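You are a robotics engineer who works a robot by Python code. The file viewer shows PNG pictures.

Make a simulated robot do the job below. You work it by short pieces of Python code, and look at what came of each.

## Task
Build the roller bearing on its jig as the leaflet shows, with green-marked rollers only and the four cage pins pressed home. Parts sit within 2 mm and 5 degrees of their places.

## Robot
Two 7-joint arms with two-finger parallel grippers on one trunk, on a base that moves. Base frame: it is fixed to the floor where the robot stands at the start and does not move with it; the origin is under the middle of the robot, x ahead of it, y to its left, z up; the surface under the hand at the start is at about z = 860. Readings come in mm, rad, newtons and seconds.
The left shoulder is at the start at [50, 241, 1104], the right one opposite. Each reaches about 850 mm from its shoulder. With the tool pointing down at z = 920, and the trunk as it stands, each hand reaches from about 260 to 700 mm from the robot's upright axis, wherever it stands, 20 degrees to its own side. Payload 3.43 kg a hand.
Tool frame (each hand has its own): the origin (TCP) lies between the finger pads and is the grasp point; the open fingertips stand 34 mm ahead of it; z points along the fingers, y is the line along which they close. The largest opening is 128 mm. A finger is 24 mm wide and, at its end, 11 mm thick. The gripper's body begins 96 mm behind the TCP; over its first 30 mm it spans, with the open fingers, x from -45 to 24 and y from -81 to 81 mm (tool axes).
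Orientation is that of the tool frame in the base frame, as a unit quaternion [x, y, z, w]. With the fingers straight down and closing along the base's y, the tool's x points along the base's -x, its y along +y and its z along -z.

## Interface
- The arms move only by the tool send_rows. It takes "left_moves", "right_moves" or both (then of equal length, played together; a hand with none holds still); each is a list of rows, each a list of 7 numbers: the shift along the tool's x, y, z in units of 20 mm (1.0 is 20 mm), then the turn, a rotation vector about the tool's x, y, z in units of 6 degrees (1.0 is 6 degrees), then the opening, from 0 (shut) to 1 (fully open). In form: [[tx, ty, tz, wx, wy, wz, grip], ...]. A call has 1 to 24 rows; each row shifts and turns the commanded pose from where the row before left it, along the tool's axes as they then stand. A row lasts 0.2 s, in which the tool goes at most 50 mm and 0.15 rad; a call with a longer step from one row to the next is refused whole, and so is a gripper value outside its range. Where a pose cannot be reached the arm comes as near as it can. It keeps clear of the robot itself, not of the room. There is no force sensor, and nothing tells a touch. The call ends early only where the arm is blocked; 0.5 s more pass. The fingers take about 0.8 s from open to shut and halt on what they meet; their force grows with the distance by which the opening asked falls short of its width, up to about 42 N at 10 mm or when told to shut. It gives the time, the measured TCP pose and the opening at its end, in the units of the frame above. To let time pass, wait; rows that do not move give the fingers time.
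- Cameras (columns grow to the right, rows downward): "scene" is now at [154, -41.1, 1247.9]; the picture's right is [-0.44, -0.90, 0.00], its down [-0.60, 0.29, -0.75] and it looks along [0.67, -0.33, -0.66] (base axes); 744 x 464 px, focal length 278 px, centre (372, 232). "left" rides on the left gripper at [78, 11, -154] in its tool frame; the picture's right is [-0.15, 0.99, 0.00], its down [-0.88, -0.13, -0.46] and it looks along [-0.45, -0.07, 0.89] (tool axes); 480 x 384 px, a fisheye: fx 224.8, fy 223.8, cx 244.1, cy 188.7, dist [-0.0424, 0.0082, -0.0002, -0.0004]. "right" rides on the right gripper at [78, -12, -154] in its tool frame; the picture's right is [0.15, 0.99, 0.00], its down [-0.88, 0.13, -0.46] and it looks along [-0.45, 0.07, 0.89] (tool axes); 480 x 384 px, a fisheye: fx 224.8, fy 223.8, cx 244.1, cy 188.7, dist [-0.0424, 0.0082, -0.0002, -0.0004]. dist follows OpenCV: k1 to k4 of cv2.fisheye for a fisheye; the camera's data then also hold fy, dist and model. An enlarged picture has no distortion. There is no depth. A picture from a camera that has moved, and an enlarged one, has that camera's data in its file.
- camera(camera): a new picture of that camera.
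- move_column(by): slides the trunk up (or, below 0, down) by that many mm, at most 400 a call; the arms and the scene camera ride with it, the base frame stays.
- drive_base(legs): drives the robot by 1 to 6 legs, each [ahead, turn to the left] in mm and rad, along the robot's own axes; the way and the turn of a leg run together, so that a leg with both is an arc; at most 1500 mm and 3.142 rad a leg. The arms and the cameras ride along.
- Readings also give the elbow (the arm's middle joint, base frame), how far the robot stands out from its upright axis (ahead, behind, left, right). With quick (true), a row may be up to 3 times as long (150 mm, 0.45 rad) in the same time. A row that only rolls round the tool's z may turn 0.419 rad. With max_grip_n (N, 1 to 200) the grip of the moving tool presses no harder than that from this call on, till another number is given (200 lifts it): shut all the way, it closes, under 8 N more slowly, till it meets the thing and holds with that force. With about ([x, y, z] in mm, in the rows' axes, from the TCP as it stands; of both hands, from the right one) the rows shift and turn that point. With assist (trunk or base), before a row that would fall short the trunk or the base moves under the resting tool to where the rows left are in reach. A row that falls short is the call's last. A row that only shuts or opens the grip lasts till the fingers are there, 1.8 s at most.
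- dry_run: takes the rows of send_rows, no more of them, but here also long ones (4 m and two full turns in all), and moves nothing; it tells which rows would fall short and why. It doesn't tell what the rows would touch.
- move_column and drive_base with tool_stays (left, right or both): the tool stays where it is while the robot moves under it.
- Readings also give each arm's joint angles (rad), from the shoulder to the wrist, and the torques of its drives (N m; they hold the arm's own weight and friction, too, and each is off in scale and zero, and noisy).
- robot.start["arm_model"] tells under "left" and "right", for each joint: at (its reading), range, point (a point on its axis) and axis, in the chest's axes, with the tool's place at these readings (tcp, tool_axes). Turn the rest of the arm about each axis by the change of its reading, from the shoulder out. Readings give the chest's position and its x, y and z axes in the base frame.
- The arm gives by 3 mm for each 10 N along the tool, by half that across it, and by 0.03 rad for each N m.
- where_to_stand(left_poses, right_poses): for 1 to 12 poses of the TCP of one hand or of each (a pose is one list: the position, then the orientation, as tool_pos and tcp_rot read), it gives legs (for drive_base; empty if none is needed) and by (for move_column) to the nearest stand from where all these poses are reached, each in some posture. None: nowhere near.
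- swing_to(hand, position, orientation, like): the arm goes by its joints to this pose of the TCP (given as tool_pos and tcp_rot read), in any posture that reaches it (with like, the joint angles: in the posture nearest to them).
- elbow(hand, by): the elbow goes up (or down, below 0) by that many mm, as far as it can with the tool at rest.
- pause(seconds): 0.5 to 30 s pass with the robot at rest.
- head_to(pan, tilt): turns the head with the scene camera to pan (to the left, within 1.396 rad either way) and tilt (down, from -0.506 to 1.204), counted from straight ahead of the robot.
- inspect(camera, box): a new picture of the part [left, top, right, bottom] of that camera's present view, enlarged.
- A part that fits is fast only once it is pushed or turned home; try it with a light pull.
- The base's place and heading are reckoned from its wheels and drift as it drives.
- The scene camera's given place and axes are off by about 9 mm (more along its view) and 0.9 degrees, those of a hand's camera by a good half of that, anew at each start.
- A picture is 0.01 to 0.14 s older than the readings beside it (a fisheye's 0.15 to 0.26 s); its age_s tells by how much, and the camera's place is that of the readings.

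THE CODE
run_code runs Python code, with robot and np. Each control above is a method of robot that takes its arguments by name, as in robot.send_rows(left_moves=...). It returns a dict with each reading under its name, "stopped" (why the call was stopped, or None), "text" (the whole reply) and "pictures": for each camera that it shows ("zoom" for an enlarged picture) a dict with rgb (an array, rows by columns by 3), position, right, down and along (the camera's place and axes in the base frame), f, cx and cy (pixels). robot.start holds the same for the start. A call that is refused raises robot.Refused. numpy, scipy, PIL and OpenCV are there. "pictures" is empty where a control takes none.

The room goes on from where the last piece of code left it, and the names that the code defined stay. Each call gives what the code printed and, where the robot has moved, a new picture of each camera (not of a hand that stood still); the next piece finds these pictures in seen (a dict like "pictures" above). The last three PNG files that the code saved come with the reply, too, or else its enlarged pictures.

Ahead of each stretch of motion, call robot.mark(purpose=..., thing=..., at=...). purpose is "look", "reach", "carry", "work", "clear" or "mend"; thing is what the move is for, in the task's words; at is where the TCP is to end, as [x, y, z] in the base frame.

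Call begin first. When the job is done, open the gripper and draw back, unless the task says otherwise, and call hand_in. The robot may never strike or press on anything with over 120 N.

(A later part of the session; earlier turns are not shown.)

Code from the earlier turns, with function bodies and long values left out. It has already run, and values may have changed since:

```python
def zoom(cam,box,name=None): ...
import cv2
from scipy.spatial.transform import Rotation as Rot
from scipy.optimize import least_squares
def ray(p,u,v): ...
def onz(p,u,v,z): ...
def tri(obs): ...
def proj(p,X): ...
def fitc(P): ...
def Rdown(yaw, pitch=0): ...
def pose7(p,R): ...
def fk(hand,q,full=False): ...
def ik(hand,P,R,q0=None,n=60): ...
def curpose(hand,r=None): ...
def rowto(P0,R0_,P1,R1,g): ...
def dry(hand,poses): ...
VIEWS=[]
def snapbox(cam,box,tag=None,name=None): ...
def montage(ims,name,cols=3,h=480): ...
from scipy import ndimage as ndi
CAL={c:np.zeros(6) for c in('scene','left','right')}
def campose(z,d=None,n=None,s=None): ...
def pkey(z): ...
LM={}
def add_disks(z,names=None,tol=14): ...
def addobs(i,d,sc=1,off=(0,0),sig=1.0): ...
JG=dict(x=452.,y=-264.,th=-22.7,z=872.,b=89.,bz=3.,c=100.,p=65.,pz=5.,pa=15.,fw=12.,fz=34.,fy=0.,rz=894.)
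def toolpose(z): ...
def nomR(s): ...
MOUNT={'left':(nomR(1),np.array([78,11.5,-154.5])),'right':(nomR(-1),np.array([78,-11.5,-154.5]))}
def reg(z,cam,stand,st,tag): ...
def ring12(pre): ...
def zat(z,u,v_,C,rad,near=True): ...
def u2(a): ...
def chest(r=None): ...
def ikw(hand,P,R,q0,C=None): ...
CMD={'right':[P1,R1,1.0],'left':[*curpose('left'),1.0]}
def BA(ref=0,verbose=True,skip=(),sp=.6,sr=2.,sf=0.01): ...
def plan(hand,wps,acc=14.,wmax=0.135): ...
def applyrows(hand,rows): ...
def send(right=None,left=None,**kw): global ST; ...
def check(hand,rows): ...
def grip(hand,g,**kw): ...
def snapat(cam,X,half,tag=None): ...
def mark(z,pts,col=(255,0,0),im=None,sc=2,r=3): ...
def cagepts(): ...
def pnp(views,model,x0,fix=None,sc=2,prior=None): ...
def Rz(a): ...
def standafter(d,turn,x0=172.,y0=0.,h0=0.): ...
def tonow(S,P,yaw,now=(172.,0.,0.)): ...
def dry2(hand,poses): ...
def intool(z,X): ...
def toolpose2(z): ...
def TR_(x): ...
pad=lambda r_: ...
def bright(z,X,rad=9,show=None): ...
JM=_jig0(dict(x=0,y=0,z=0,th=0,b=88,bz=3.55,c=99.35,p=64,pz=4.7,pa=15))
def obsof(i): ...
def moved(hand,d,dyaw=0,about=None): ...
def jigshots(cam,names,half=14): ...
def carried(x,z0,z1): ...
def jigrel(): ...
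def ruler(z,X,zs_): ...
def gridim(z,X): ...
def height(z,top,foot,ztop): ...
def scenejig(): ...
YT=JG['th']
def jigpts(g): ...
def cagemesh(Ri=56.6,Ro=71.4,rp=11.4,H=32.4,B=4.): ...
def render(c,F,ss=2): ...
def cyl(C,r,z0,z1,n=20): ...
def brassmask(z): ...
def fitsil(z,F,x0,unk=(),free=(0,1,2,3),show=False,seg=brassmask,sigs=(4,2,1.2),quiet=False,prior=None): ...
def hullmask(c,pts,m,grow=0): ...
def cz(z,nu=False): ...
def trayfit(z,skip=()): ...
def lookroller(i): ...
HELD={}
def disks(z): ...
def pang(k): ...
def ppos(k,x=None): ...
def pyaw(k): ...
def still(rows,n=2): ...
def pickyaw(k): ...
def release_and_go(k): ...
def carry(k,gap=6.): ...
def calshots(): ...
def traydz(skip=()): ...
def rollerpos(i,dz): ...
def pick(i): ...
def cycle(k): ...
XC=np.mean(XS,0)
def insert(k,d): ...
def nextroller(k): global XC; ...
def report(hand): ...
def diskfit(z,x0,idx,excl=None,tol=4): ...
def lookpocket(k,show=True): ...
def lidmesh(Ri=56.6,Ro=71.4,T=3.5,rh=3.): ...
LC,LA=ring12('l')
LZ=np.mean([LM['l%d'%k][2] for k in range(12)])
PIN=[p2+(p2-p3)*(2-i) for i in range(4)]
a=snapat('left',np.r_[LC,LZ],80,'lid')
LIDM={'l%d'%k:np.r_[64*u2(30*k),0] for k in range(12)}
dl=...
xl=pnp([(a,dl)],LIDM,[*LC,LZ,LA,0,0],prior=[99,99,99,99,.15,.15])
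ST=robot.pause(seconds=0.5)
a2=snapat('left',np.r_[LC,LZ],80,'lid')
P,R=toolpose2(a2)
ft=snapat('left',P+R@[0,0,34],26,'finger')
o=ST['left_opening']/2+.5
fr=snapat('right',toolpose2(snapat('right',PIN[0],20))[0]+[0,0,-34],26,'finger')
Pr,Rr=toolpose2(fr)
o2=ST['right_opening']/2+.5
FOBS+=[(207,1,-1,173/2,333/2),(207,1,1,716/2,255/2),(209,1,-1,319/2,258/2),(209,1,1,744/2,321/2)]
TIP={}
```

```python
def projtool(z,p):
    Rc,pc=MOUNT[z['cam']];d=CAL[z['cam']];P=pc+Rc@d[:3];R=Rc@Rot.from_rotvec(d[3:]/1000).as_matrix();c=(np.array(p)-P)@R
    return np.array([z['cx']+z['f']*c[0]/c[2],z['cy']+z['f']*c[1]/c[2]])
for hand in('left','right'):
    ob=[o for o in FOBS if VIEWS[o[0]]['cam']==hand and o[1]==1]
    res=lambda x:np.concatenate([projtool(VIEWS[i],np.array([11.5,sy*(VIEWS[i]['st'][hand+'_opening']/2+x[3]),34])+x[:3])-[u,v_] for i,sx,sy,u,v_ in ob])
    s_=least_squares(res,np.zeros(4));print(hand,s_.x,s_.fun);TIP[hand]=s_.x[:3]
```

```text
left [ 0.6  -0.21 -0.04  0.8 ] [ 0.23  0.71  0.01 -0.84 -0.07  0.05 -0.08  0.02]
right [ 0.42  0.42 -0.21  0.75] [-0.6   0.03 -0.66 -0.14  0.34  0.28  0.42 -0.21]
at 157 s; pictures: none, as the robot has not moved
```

```python
Pc,Rc,g_=CMD['left'];CMD['left']=[Pc+[-1.5,-.8,-.3],Rot.from_rotvec(np.radians([.1,.46,.14])).as_matrix()@Rc,g_]
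Pg=CMD['left'][0]+[0,0,-12.0];Rg=Rdown(xl[3]-105)
robot.mark(purpose="reach",thing="cage lid",at=list(map(float,Pg)))
VERB=True
send(left=plan('left',[(Pg,Rg,g_,6)],acc=6));grip('left',0)
def holes_(z,x,tol=2.5):
    """centres of the lid's holes: non-brass blobs near the expected places, fitted on their rim"""
    c=cz(z);im=ndi.gaussian_filter(z['rgb'].astype(float),(.7,.7,0));g=im[...,0]+im[...,1];out={}
    for k,p in LIDM.items():
        X=x[:3]+TR_(x)@p;uv=proj(c,X)[0]
        if min(uv)<15 or uv[0]>g.shape[1]-15 or uv[1]>g.shape[0]-15:continue
        an=np.linspace(0,2*np.pi,36,endpoint=False);rs=np.arange(1.5,6.01,.1)
        for it in range(3):
            pts=X+(rs[None,:,None]*np.stack([np.cos(an),np.sin(an),0*an],1)[:,None,:])@TR_(x).T;q=proj(c,pts.reshape(-1,3))-.5
            val=np.log(ndi.map_coordinates(g,[q[:,1],q[:,0]],order=1).reshape(len(an),-1)+10);ref=val[:,-8:].mean(1,keepdims=True)
            dev=abs(val-ref);thr=np.maximum(.5*np.minimum(dev.max(1,keepdims=True),.35),.06);idx=np.array([np.nonzero(d>t)[0].max() if (d>t).any() else 0 for d,t in zip(dev,thr[:,0])]);rr=rs[idx]
            A=np.c_[np.cos(an),np.sin(an),np.ones(36)];s=least_squares(lambda p:A@p-rr,[0,0,3.6],loss='cauchy',f_scale=.15).x;X=X+TR_(x)@np.r_[s[:2],0]
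        good=(abs(A@s-rr)<.3).mean()
        if good>.6 and 3.2<s[2]<4.3 and np.linalg.norm(X-x[:3]-TR_(x)@p)<tol:out[k]=tuple(proj(c,X)[0]*2)
    return out
a3=snapat('left',np.r_[LC,LZ],80,'lid');d3=holes_(a3,xl);print(list(d3));xg=pnp([(a3,d3)],LIDM,xl)
P,R=toolpose2(a3);print('lid top under tips',P[2]-34-xg[2]);montage([mark(a3,[xg[:3]+TR_(xg)@p for p in LIDM.values()],r=2)],'q',1,700)
```

```text
left t 157.9 at [496.5 174.5 908.5] err [-0.83 -1.94  1.26] rot [ 0.03 -0.25 -0.25] open 29.0 tq [ 4.61 -2.24  4.57 -0.89 -0.04  0.12  0.02] 
  left t 158.7 at [496.3 174.6 908.6] err [-1.03 -1.84  1.36] rot [ 0.03 -0.25 -0.25] open 15.4 tq [ 4.91 -2.67  4.51 -1.21 -0.01  0.13 -0.02] 
['l4', 'l5', 'l6']
pnp [555.45 150.33 882.66  -9.67   1.11  -2.42] rms 0.0 sd [ 0.53  1.43 13.62  0.39  3.79  9.62]
lid top under tips -9.018993855815552
at 159 s; pictures: scene, left, q.png
```

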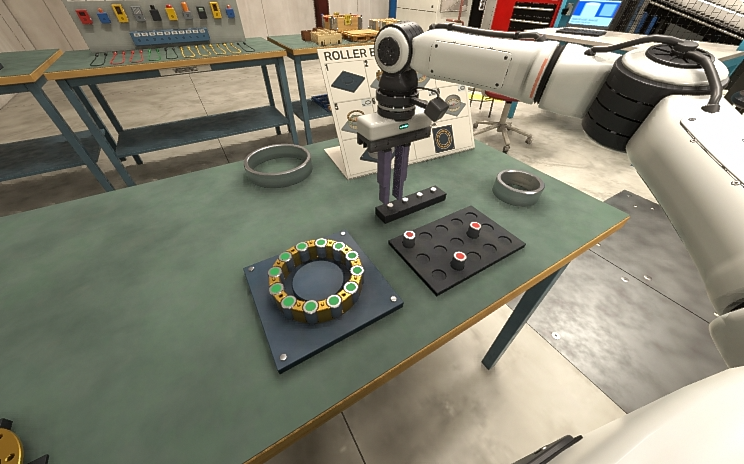

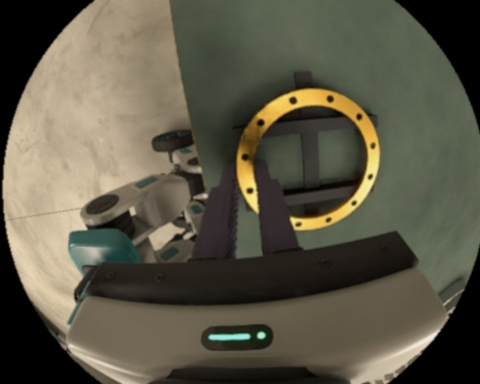

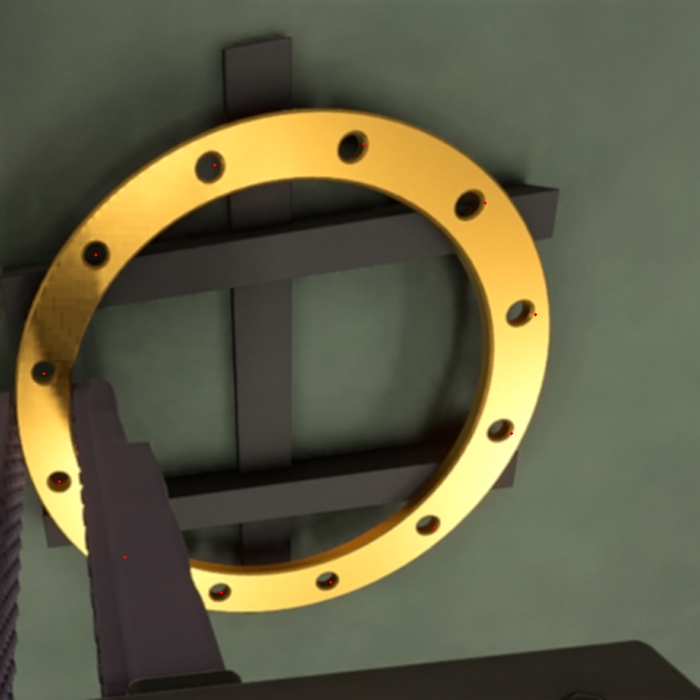

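```python
d3m=dict(l0=(520,313),l1=(470,205),l2=(352,146),l3=(210,167),l4=(96,254),l5=(43,373),l6=(59,482),l8=(220,593),l9=(327,581),l10=(428,525),l11=(501,430))
xg=pnp([(a3,d3m)],LIDM,xl,sc=700/480);d3=holes_(a3,xg);print(list(d3));xg=pnp([(a3,d3)],LIDM,xg)
P,R=toolpose2(a3);print('lid top under tips',P[2]-34-xg[2],'centre in tool',R.T@(xg[:3]-P))
```

```text
pnp [554.99 149.62 879.02  -9.86  -0.23  -0.11] rms 0.32 sd [0.09 0.14 0.29 0.08 0.23 0.25]
['l0', 'l1', 'l2', 'l3', 'l4', 'l5', 'l6', 'l8', 'l9', 'l10', 'l11']
pnp [554.99 149.36 878.74  -9.87  -0.22  -0.19] rms 0.14 sd [0.09 0.13 0.27 0.08 0.22 0.24]
lid top under tips -5.102004508854748 centre in tool [ 0.04 62.9  29.18]
at 159 s; pictures: none, as the robot has not moved
```

```python
Pc,Rc,_=CMD['left'];robot.mark(purpose="carry",thing="cage lid",at=[384,-237,940])
send(left=still(plan('left',[(Pc+[0,0,22],Rc,0,9)],acc=6)))
def lidinhand(prev_z,prev_x):
    Pc,Rc,_=CMD['left'];P0,R0_=toolpose2(prev_z);z=snapat('left',Pc+Rc@(R0_.T@(prev_x[:3]-P0)),80,'lid');x0=carried(prev_x,prev_z,z);d=holes_(z,x0,4);print(len(d),'holes; expected',x0)
    x=pnp([(z,d)],LIDM,x0) if len(d)>=5 else x0
    return z,x
a4,x4=lidinhand(a3,xg);montage([mark(a4,[x4[:3]+TR_(x4)@p for p in LIDM.values()],r=2)],'q',1,600)
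```

```text
left t 160.0 at [497.5 175.2 930.6] err [ 0.17 -1.24  1.36] rot [ 0.06 -0.1  -0.25] open 15.3 tq [ 5.26 -3.18  5.13 -1.7  -0.16  0.18 -0.04] 
11 holes; expected [554.69 149.63 901.54  -9.8   -0.08   0.07]
pnp [554.85 149.66 901.36  -9.72  -0.16   0.1 ] rms 0.07 sd [0.08 0.12 0.27 0.08 0.22 0.24]
at 160 s; pictures: scene, left, q.png
```

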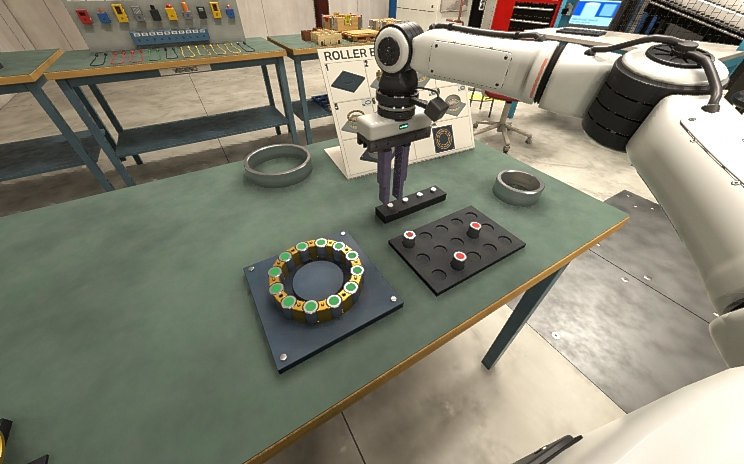

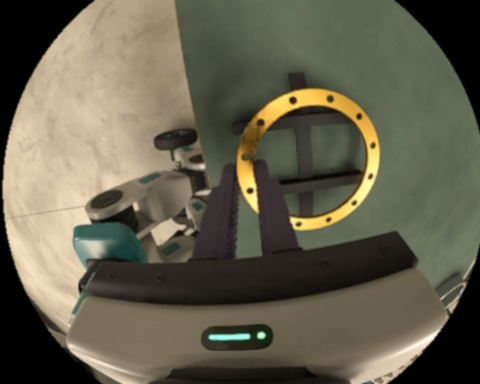

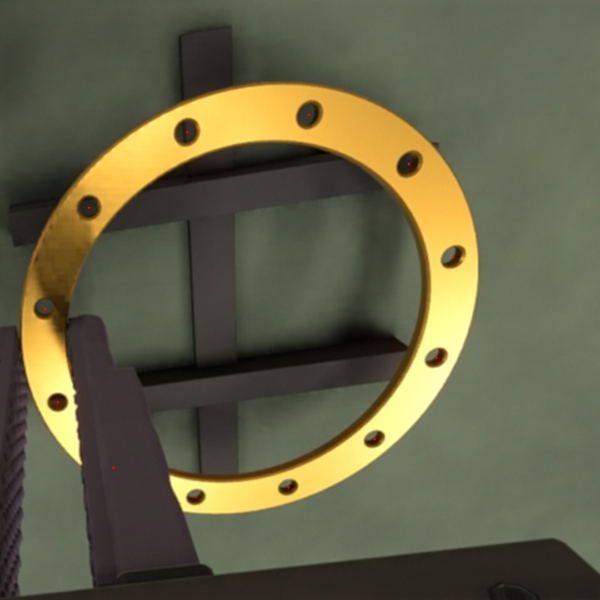

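```python
s=snapbox('scene',[238,222,412,375],'jig');xd,o=diskfit(s,XC,list(range(12)));print(xd,len(o))
def bolts(z,x,names=('FL','FR','NL','NR')):
    """outline of each hex head against the plate"""
    c=cz(z);im=ndi.gaussian_filter(z['rgb'].astype(float),(.6,.6,0));out={}
    for k in names:
        X=x[:3]+TR_(x)@JM[k];uv=proj(c,X)[0];rp=8.5*z['f']/((X-c['position'])@c['along'])
        if min(uv)<rp or uv[0]>im.shape[1]-rp or uv[1]>im.shape[0]-rp:continue
        yy,xx=np.mgrid[:im.shape[0],:im.shape[1]];m=np.hypot(xx-uv[0],yy-uv[1])<rp
        bg=np.median(im[m&(np.hypot(xx-uv[0],yy-uv[1])>.85*rp)],axis=0);sc=im[...,0]-bg[0];top=np.percentile(sc[m],85)
        b=m&(sc>max(.3*top,8))&(im[...,0]>=im[...,1]*.97);lab,n=ndi.label(b)
        if n==0:continue
        b=lab==1+np.argmax(ndi.sum(b,lab,range(1,n+1)));pts=np.c_[np.nonzero(b)[::-1]].astype(np.float32);Mo=cv2.moments(cv2.convexHull(pts))
        if Mo['m00']>20:out[k]=((Mo['m10']/Mo['m00']+.5)*2,(Mo['m01']/Mo['m00']+.5)*2)
    return out
XJ=np.array([JG['x'],JG['y'],JG['z'],JG['th'],0,0]);bs=bolts(s,XJ+[1.5,-1,-1,0,0,0]);print(bs)
js=pnp([(s,bs)],JM,XJ,prior=[99,99,99,99,.1,.1])
c=cz(s);Pd=np.array([onz(c,u,v_,js[2]+34.0) for j,u,v_ in o]);cc,rr_,e=fitc(Pd);aa=np.mean([(np.degrees(np.arctan2(*(p[:2]-cc)[::-1]))-(30*j-195)-82+180)%360-180+82 for p,(j,_,_) in zip(Pd,o)]);print('cage vs jig',cc-js[:2],rr_,aa-js[3],e)
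P1,R1=moved('left',np.r_[XC[:2],918.]-x4[:3],XC[3]-90-x4[3],x4[:3]);Pc,Rc,_=CMD['left'];print(P1)
rl=still(plan('left',[(np.r_[Pc[:2],968],Rc,0,22,30),(np.r_[P1[:2],966],R1,0,36,17),(P1,R1,0,10)],acc=9));check('left',rl)
```

```text
[ 445.11 -263.51  904.55   81.99    0.      0.  ] 12
{'FL': (295.8733087330873, 283.56826568265683), 'FR': (853.6877192982456, 67.84210526315789), 'NL': (491.7849973586899, 819.2197569994717), 'NR': (1161.0670391061453, 466.50651769087517)}
pnp [ 443.88 -263.29  871.02  -23.25   -0.01    0.  ] rms 0.13 sd [0.34 0.25 0.56 0.08 0.06 0.06]
cage vs jig [0.64 0.43] 63.81866453792151 105.24608889406834 [ 0.1  -0.3  -0.41  0.15 -0.16  0.43  0.83  0.03 -0.31 -0.19 -0.   -0.2 ]
[ 384.57 -238.33  945.88]
20 rows: every row is in reach
at 160 s; pictures: scene, 532_zoom.png
```

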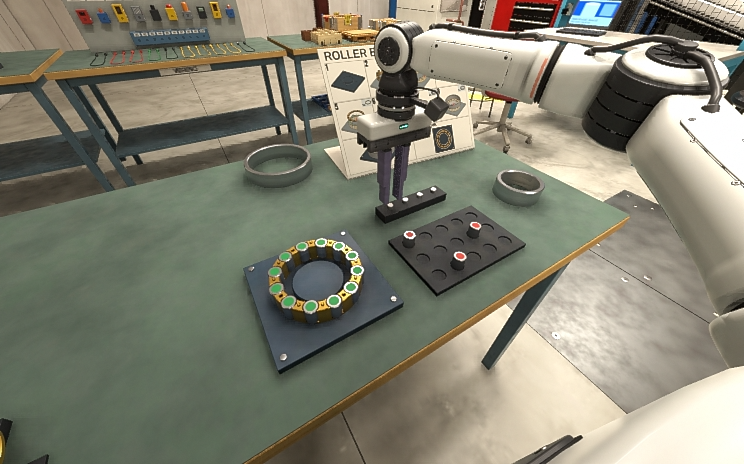

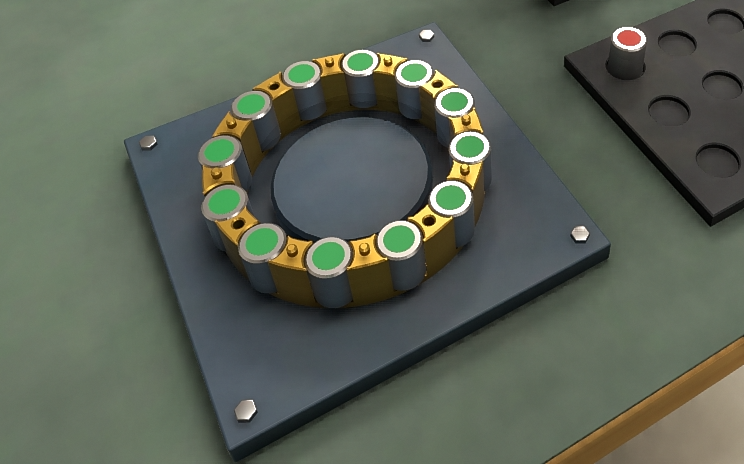

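```python
robot.mark(purpose="carry",thing="cage lid",at=list(map(float,P1-[0,0,7])))
send(left=rl)
def lidrel():
    a,x=lidinhand(a4,x4);zs=[snapat('left',LM[k],16,'jig') for k in('FL','FR','NL','NR')]
    bv=[(z,bolts(z,XJ,(k,))) for z,k in zip(zs,('FL','FR','NL','NR'))];ims=[]
    for z,d in bv:
        im=z['rgb'].copy()
        for u,v_ in d.values():cv2.circle(im,(int(u/2),int(v_/2)),2,(255,0,0),-1)
        ims.append(im)
    montage(ims,'q2',4,300);return a,x,[b for b in bv if b[1]]
a5,x5,bv=lidrel()
jl=pnp(bv,JM,XJ,prior=[99,99,99,99,.3,.3]);print('lid->cage',jl[:3]+[.4,.3,34.5+4]-x5[:3],jl[3]+15.25-x5[3],jl[4:]-x5[4:])
montage([mark(a5,[x5[:3]+TR_(x5)@p for p in LIDM.values()],r=2)],'q',1,960)
```

```text
left t 164.1 at [ 383.1 -239.5  944.9] err [-1.47 -1.17 -0.98] rot [ 0.03 -0.25 -0.22] open 15.3 tq [13.    0.93  6.87 -1.71  0.24  0.11 -0.08] 
11 holes; expected [ 440.88 -262.8   915.66   -7.94   -0.16   -0.18]
pnp [ 440.84 -262.68  915.81   -7.9    -0.01   -0.14] rms 0.15 sd [0.09 0.13 0.28 0.08 0.22 0.24]
pnp [ 442.18 -263.01  873.36  -23.27   -0.04    0.27] rms 3.84 sd [0.06 0.05 0.09 0.02 0.07 0.06]
lid->cage [ 1.74 -0.03 -3.95] -0.1222838637599466 [-0.03  0.41]
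at 164 s; pictures: scene, left, q2.png, q.png
```

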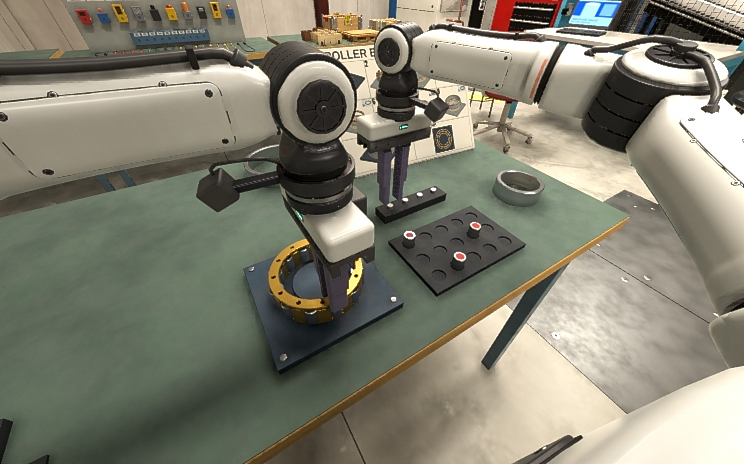

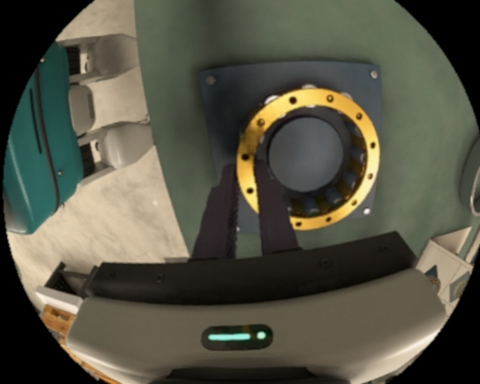

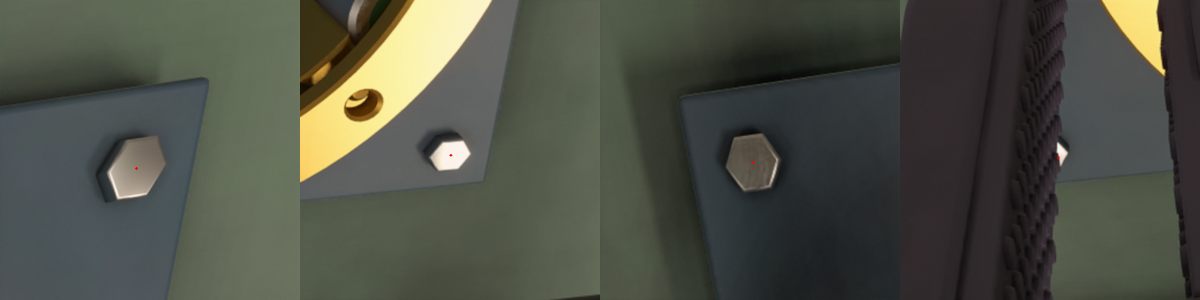

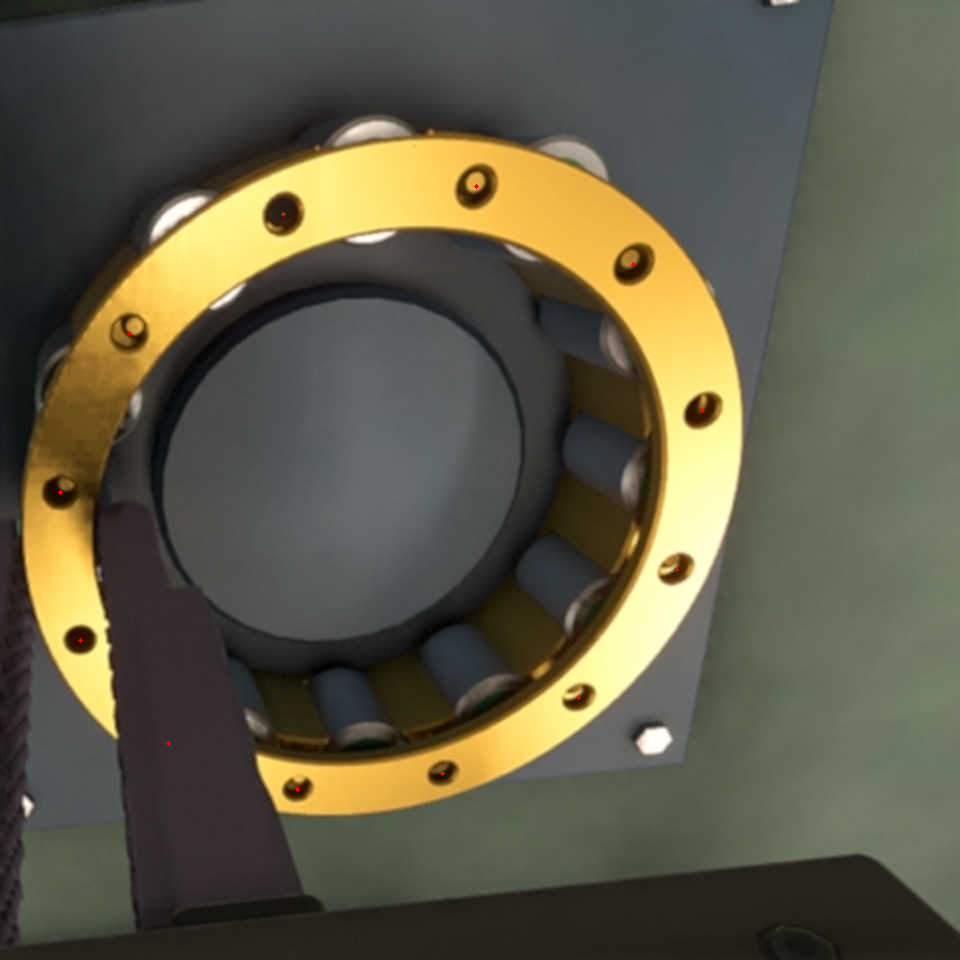

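```python
bv3=[b for b in bv if 'NR' not in b[1]]
jl=pnp(bv3,JM,np.r_[XJ[:4],x5[4:]],prior=[99,99,99,99,.15,.15]);print('lid->cage',jl[:3]+TR_(jl)@[.3,.3,34.5+4]-x5[:3],jl[3]+15.25-x5[3],jl[4:]-x5[4:])
zs=[snapat('left',x5[:3]+TR_(x5)@LIDM[k],8,'hole') for k in('l1','l2','l4','l5')];montage(zs,'q',4,480)
for z,k in zip(zs,('l1','l2','l4','l5')):
    X=x5[:3]+TR_(x5)@LIDM[k];print(k,proj(cz(z),[X,X-[0,0,4],X-[0,0,5]]).ravel())
```

```text
pnp [ 442.06 -262.91  872.95  -23.29   -0.16   -0.09] rms 0.33 sd [0.05 0.05 0.14 0.02 0.06 0.09]
lid->cage [ 1.55  0.03 -4.36] -0.13988858896997058 [-0.15  0.05]
l1 [233.42 245.67 211.67 241.08 206.36 239.96]
l2 [239.8  243.44 223.37 241.68 219.37 241.25]
l4 [239.2  242.03 236.31 235.08 235.6  233.38]
l5 [241.14 241.43 240.77 229.61 240.68 226.73]
at 164 s; pictures: q.png
```

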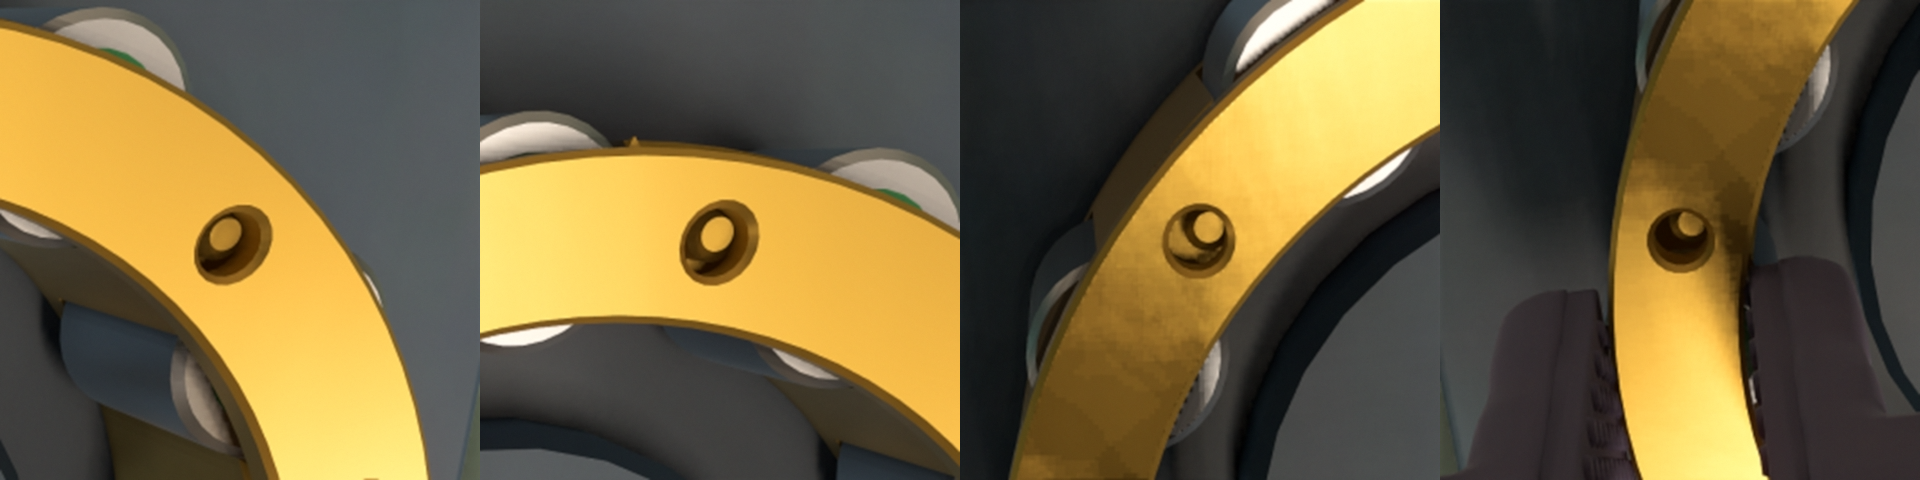

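```python
su=dict(l1=(225,235),l2=(237,235),l4=(249,227),l5=(249,224))
xs_=pnp([(z,{k:su[k]}) for z,k in zip(zs,su)],LIDM,x5-[0,0,4.4,0,0,0],sc=1,prior=[99,99,99,99,.05,.05]);print(xs_-x5)
dd=(xs_-x5)[:4]*.5+np.r_[1.55,.03,-4.36,-.14]*.5;print(dd)
if np.linalg.norm(dd[:2])<2.5:
    P1,R1=moved('left',[dd[0],dd[1],0],dd[3],x5[:3]);Pc=CMD['left'][0]
    robot.mark(purpose="carry",thing="cage lid",at=list(map(float,P1+[0,0,dd[2]])))
    send(left=still(plan('left',[(P1,R1,0,1.5),(P1+[0,0,dd[2]],R1,0,1.8)],acc=3)))
    a6,x6,bv=lidrel();bv3=[b for b in bv if 'NR' not in b[1]]
    jl=pnp(bv3,JM,np.r_[XJ[:4],x6[4:]],prior=[99,99,99,99,.15,.15]);print('lid->cage',jl[:3]+TR_(jl)@[.3,.3,34.5+4]-x6[:3],jl[3]+15.25-x6[3],jl[4:]-x6[4:])
    zs=[snapat('left',x6[:3]+TR_(x6)@LIDM[k],8,'hole') for k in('l1','l2','l4','l5')];montage(zs,'q',4,400)
```

```text
pnp [ 442.01 -262.62  911.99   -8.03   -0.01   -0.13] rms 0.63 sd [0.08 0.07 0.18 0.05 0.03 0.03]
[ 1.16  0.06 -3.82 -0.14  0.    0.01]
[ 1.36  0.04 -4.09 -0.14]
  left t 165.4 at [ 384.6 -239.1  941. ] err [-1.39 -0.95 -0.79] rot [ 0.03 -0.25 -0.08] open 15.3 tq [13.28  0.9   6.09 -1.58 -0.24  0.13  0.02] 
11 holes; expected [ 443.81 -262.3   912.05   -8.02   -0.21   -0.2 ]
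pnp [ 443.8  -262.22  912.09   -7.98   -0.12   -0.21] rms 0.07 sd [0.09 0.12 0.27 0.08 0.22 0.24]
pnp [ 443.66 -262.26  872.76  -23.34   -0.16   -0.18] rms 0.18 sd [0.05 0.05 0.14 0.02 0.05 0.09]
lid->cage [ 0.13  0.22 -0.83] -0.10989023567673684 [-0.04  0.04]
at 165 s; pictures: scene, left, q2.png, q.png
```

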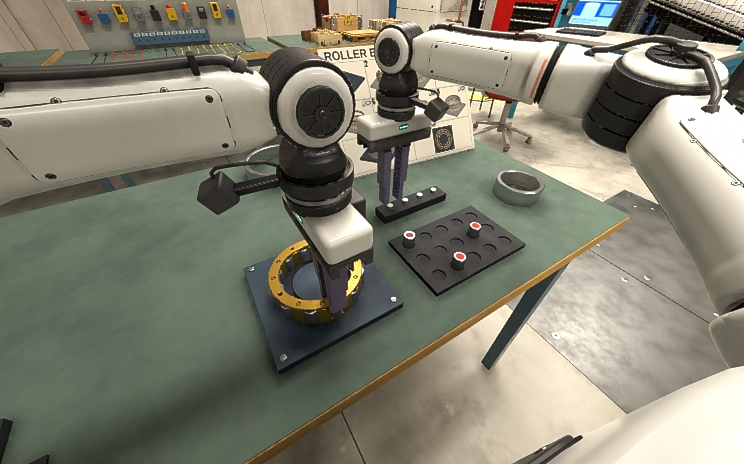

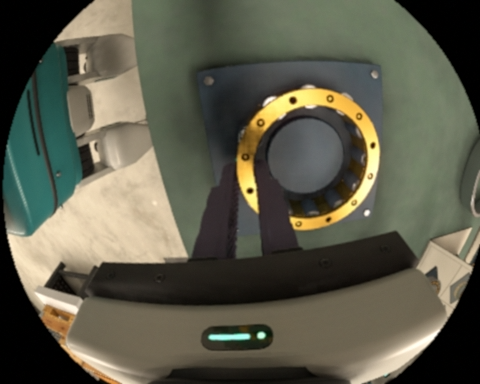

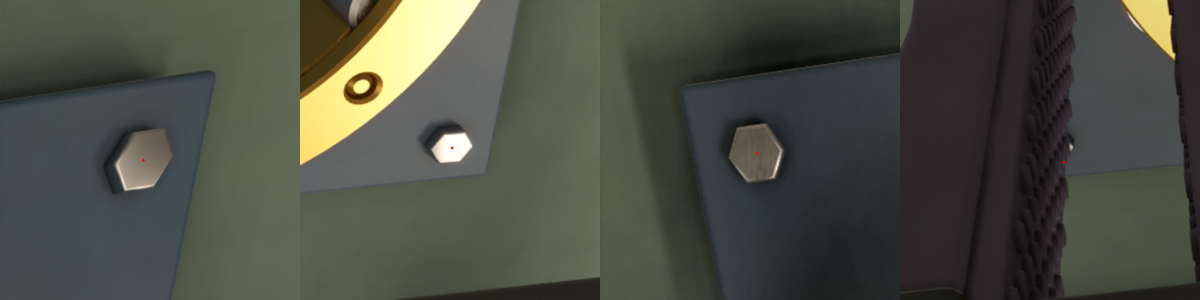

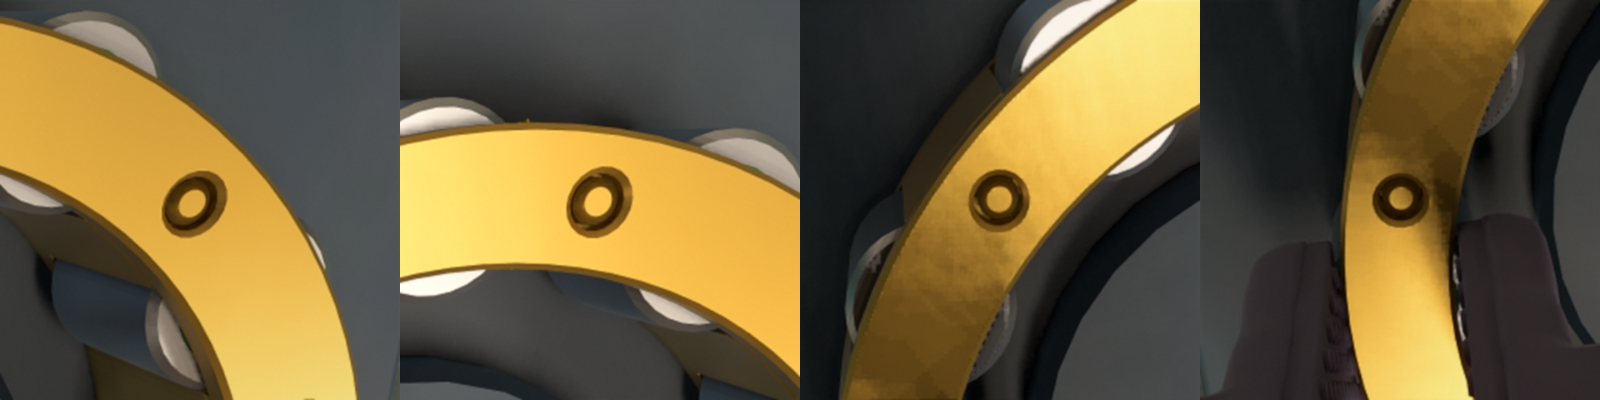

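```python
Pc,Rc,_=CMD['left'];Pk=np.array([520.,60,1000]);robot.mark(purpose="clear",thing="cage lid",at=list(map(float,Pk)))
grip('left',26/128)
rl=still(plan('left',[(Pc+[0,0,12],Rc,26/128,14,.1),(Pc+[0,0,50],Rc,26/128,26,30),(Pk,Rdown(YT-10),26/128,38)]))
send(left=rl)
s=snapbox('scene',[245,222,400,345],'lid');xs=pnp([(s,holes_(s,np.r_[js[:3]+[.4,.3,38.5],js[3]+15.25,0,0],3))],LIDM,np.r_[js[:3]+[.4,.3,38.5],js[3]+15.25,0,0])
zp=[snapat('right',PIN[i],14,'pin') for i in range(4)];sp=snapbox('scene',[368,178,452,228],'pins');print([z['id'] for z in zp],sp['id'])
montage([s],'q',1,700);montage(zp,'q2',4,480);montage([sp],'q3',1,928)
```

```text
left t 166.3 at [ 384.6 -238.8  939.5] err [-1.39 -0.65 -2.29] rot [ 0.03 -0.25 -0.08] open 26.7 tq [12.52  1.25  6.1  -1.74  0.01  0.06 -0.02] 
  left t 169.8 at [ 518.5   58.7 1000. ] err [-1.5 -1.3  0. ] rot [-0.   -0.   -0.49] open 26.7 tq [ 9.38 -3.6   5.25 -2.87  0.02 -0.04 -0.03] 
pnp [ 444.35 -263.1   910.36   -7.98   -0.06    0.02] rms 0.05 sd [0.35 0.27 0.51 0.09 0.17 0.17]
[232, 233, 234, 235] 236
at 170 s; pictures: scene, left, q.png, q2.png, q3.png
```

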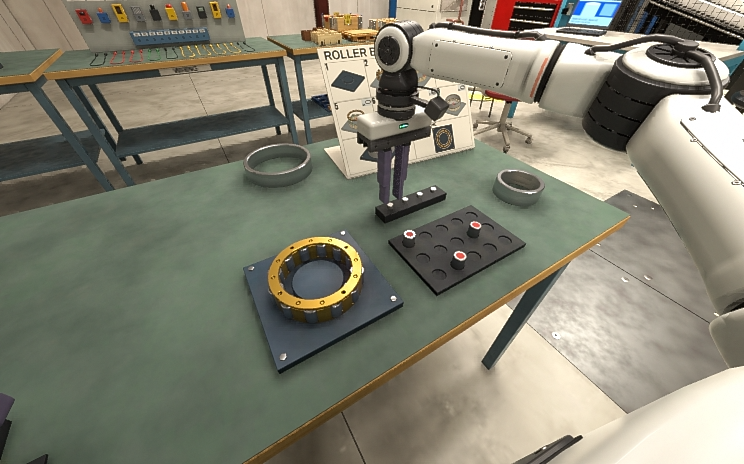

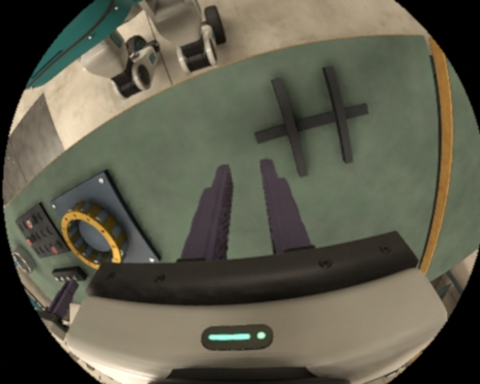

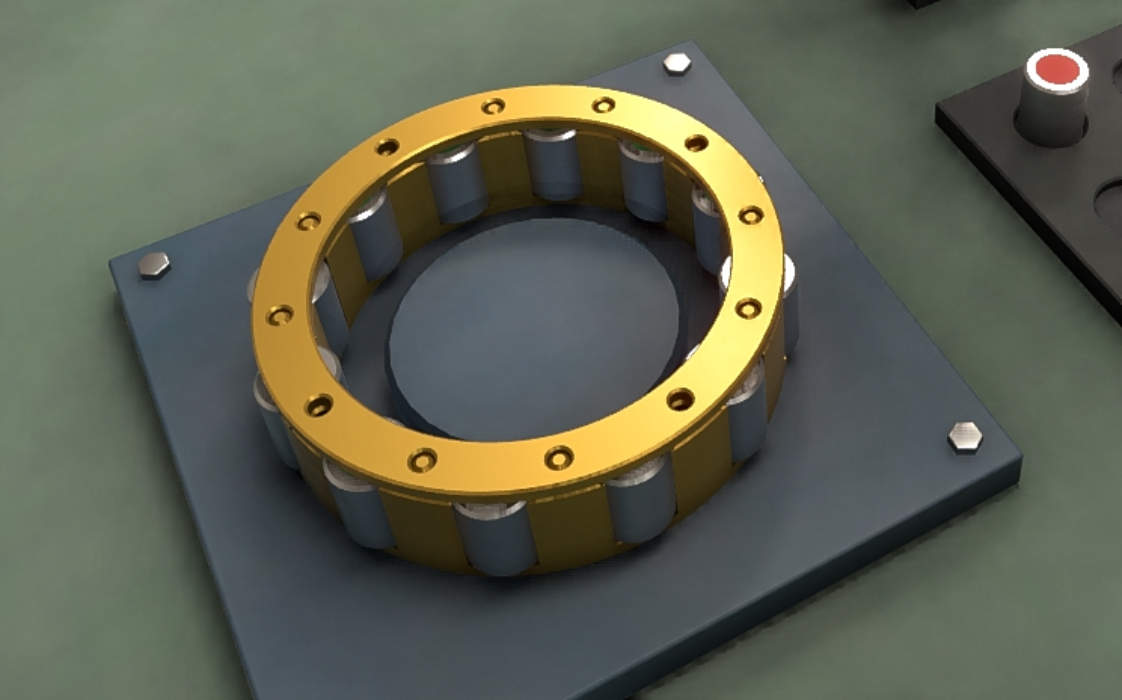

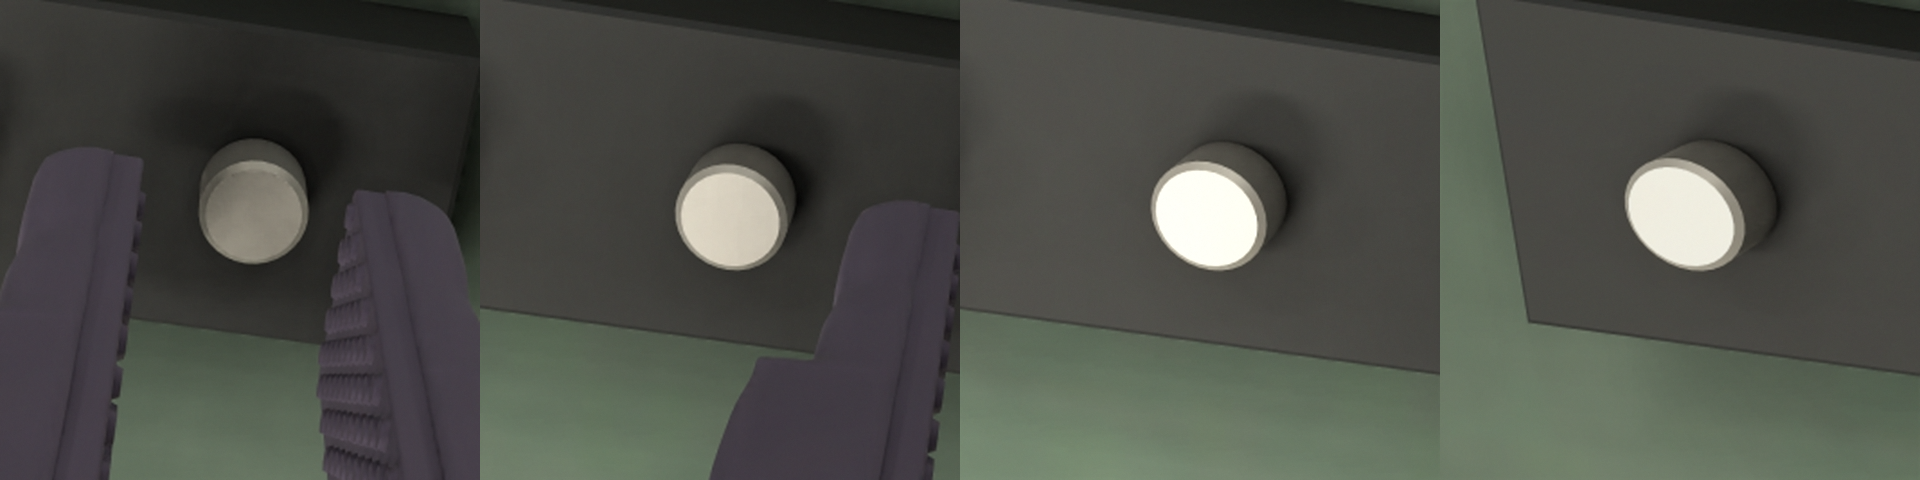

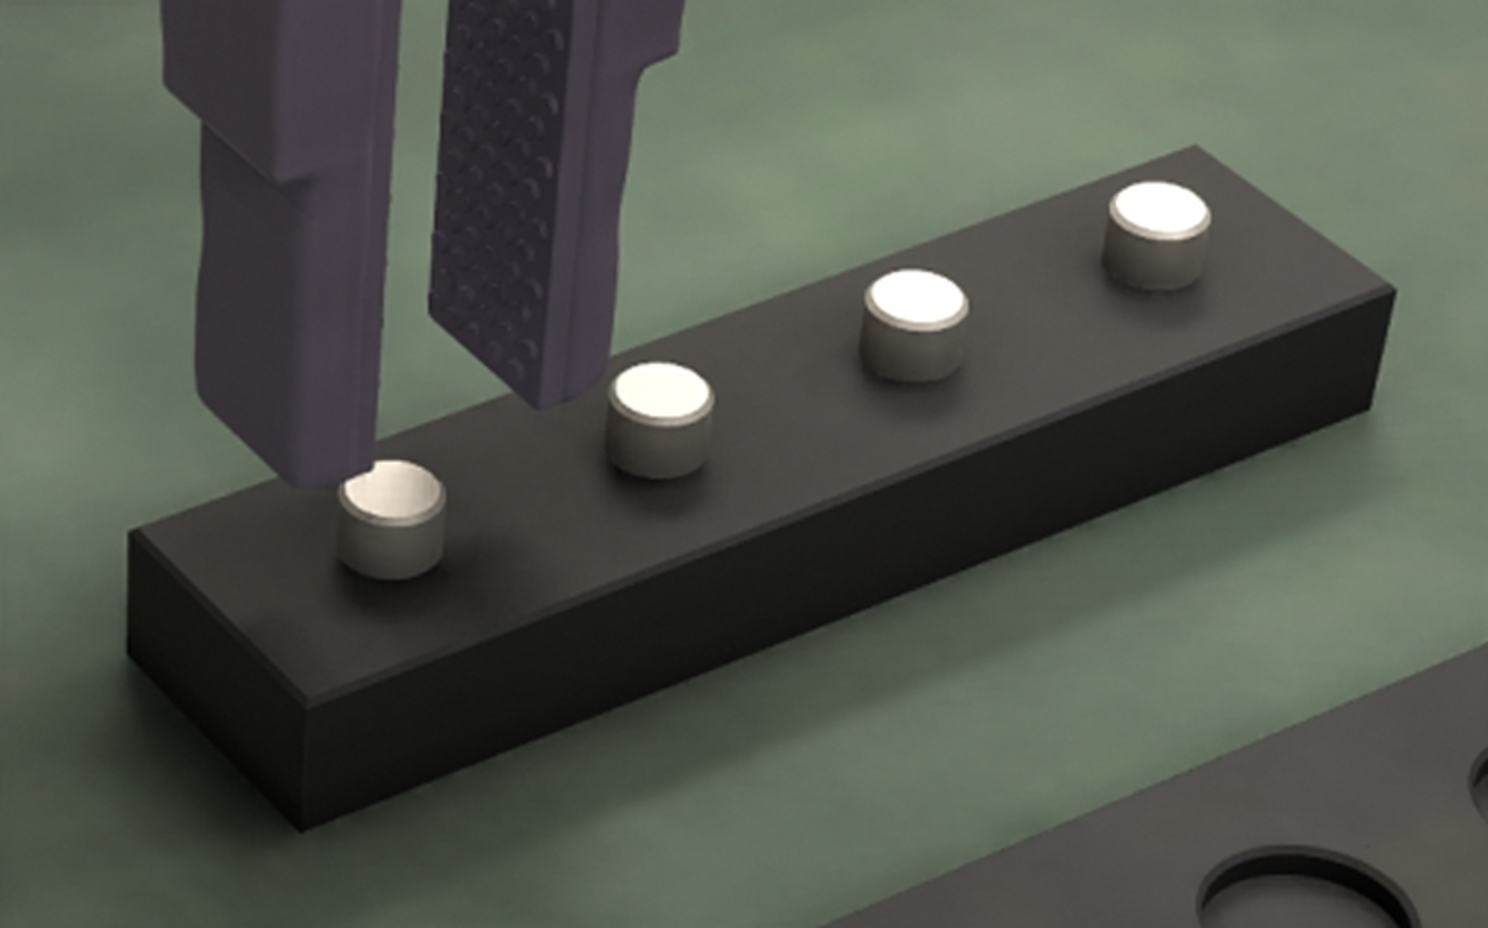

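```python
pu=[(254,216),(250,220),(246,218),(241,216)];ps=[(392,489),(662,391),(917,295),(1160,207)]
Pt=[tri([(cz(z),*u),(cz(sp),v_[0]/2,v_[1]/2)]) for z,u,v_ in zip(zp,pu,ps)];print(Pt,[np.linalg.norm(Pt[i+1][0]-Pt[i][0]) for i in range(3)])
for zz in(886,887,888,889):
    Pp=[onz(cz(z),*u,zz) for z,u in zip(zp,pu)];print(zz,np.linalg.norm(Pp[3]-Pp[0])/3,np.linalg.norm(onz(cz(sp),ps[3][0]/2,ps[3][1]/2,zz)-onz(cz(sp),ps[0][0]/2,ps[0][1]/2,zz))/3)
c=cz(sp);zt=np.mean([p[0][2] for p in Pt]);X=onz(c,662/2,391/2,zt)
print('head radius',np.linalg.norm(onz(c,714/2,398/2,zt-.8)-onz(c,609/2,398/2,zt-.8))/2)
for rad in(6.,6.5):print(rad,[round(zat(c,u/2,v_/2,X[:2],rad)[2]-zt,1) for u,v_ in[(661,424),(659,478)]])
print('block corner',tri([(c,308/2,700/2),(cz(zp[0]),476,60)]))
Cb=onz(c,302/2,832/2,859.5);o,d=ray(c,306/2,703/2);t=(Cb[:2]-o[:2])@d[:2]/(d[:2]@d[:2]);print('block height',(o+t*d)[2]-859.5)
c=cz(zp[0]);print('face radius',np.linalg.norm(onz(c,303,216,zt)-onz(c,206,216,zt))/2,'outer',np.linalg.norm(onz(c,309,212,zt-.8)-onz(c,199,212,zt-.8))/2)
```

```text
[(array([ 455.35, -495.93,  888.07]), [1.1, 1.1]), (array([ 439.35, -532.41,  888.33]), [1.1, 1.1]), (array([ 423.34, -568.33,  889.36]), [1.2, 1.2]), (array([ 407.44, -604.05,  889.97]), [1.2, 1.2])] [np.float64(39.839932918123964), np.float64(39.33642600165055), np.float64(39.099320673098795)]
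886 40.27190053482239 40.12163997466394
887 40.07011156772315 40.009307990017405
888 39.86832260062394 39.89697600537093
889 39.666533633524686 39.7846440207244
head radius 6.467547598377127
6.0 [np.float64(-0.7), np.float64(-8.8)]
6.5 [np.float64(-0.3), np.float64(-8.4)]
block corner (array([ 446.83, -466.25,  878.83]), [1.6, 1.6])
block height 19.832671572116737
face radius 5.678016540936469 outer 6.458064014216643
at 170 s; pictures: none, as the robot has not moved
```

```python
PZ=887.3;PIN=[onz(cz(z),*u,PZ) for z,u in zip(zp,pu)];inblock=[True]*4
def headfit(z,X0,rng=2.0):
    c=cz(z);g=np.log(ndi.gaussian_filter(z['rgb'].astype(float).mean(2),.8)+15);an=np.linspace(0,2*np.pi,72,endpoint=False);E=np.c_[np.cos(an),np.sin(an),0*an]
    away=(X0-c['position'])[:2];away/=np.linalg.norm(away);wf=(E[:,:2]@away>.25)
    def samp(C,r,dz):
        q=proj(c,(C[:,None,:]+r*E[None]+[0,0,dz]).reshape(-1,3))-.5;return ndi.map_coordinates(g,[q[:,1],q[:,0]],order=1,mode='nearest').reshape(len(C),-1)
    X=np.array(X0,float)
    for R_,st in((rng,.2),(.3,.04)):
        t=np.arange(-R_,R_+1e-6,st);C=X+np.array([[a,b,0] for a in t for b in t])
        sc=np.minimum(abs(samp(C,5.5,0)-samp(C,5.9,-.2)),.15).mean(1)+np.minimum(abs(samp(C,6.3,-.6)-samp(C,6.7,-.8)),.3)[:,wf].mean(1)*.7+np.minimum(abs(samp(C,6.3,-.6)-samp(C,6.48,-1.6)),.15)[:,~wf].mean(1)*.3
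        X=C[np.argmax(sc)]
    z['ov']=mark(z,X+5.68*E[::3],sc=1,r=1);return X,sc.max()
def pinview(i,dz=0):
    z=snapat('right',PIN[i],14,'pin');X,sc=headfit(z,PIN[i]+[0,0,dz],3.0);return z,X,sc
def pindz():
    dz,n=traydz();return dz
for i in range(4):print(headfit(zp[i],PIN[i]+[.7,-.5,0]),PIN[i])
PD=7.
def pickpin(i):
    z,X,sc=pinview(i);P,R=toolpose2(z);print('pin',i,'score %.2f'%sc,'off its place',X-PIN[i],'tool->pin',X-P)
    if sc<.2:montage([z['ov']],'q',1,480);return False
    Pc,Rc,g_=CMD['right'];d=X-P-R@[.4,.4,0];z0=curpose('right')[0][2];Pg=np.r_[Pc[:2]+d[:2],(Pc[2]*.5+z0*.5)+(PZ-(P[2]+z0)/2)+34-PD]
    robot.mark(purpose="reach",thing="cage pin",at=list(map(float,Pg)))
    send(right=plan('right',[(np.r_[Pg[:2],Pc[2]-7],Rc,g_,8),(Pg,Rc,g_,9)],acc=10))
    if curpose('right')[0][2]-Pg[2]>2.8:print('BLOCKED');return False
    grip('right',0);z,X,sc=pinview(i);P,R=toolpose2(z);zz=(P[2]+curpose('right')[0][2])/2;X,sc=headfit(z,np.r_[X[:2],PZ+P[2]-zz],1.);h=R.T@(X-P)
    print('in hand',h,'score %.2f'%sc);HELD.update(h=h,z=z,i=i);inblock[i]=False
    return 10<ST['right_opening']<15
ok=pickpin(0);print(ok);montage([HELD['z']['ov']],'q',1,480)
```

```text
(array([ 454.54, -496.35,  887.3 ]), np.float64(0.37757695203882424)) [ 454.46 -496.27  887.3 ]
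(array([ 438.61, -533.05,  887.3 ]), np.float64(0.40425251445386784)) [ 438.53 -533.01  887.3 ]
(array([ 422.76, -569.71,  887.3 ]), np.float64(0.4040016283203495)) [ 422.64 -569.75  887.3 ]
(array([ 406.95, -606.55,  887.3 ]), np.float64(0.4029616866302576)) [ 406.79 -606.43  887.3 ]
pin 0 score 0.38 off its place [ 0.02 -0.06  0.  ] tool->pin [ -1.31   3.23 -46.43]
  right t 171.1 at [ 456.4 -496.5  914.1] err [ 0.31 -0.69 -0.84] rot [-0.11  0.02 -0.09] open 22.0 tq [13.43 -0.5   5.54 -1.6   0.08 -0.12  0.01] 
  right t 171.8 at [ 456.3 -496.8  914.1] err [ 0.21 -0.99 -0.84] rot [-0.11  0.02 -0.09] open 11.4 tq [13.75 -0.48  5.58 -1.3   0.1  -0.03  0.05] 
in hand [-0.68  0.47 26.7 ] score 0.31
True
at 172 s; pictures: scene, right, q.png
```

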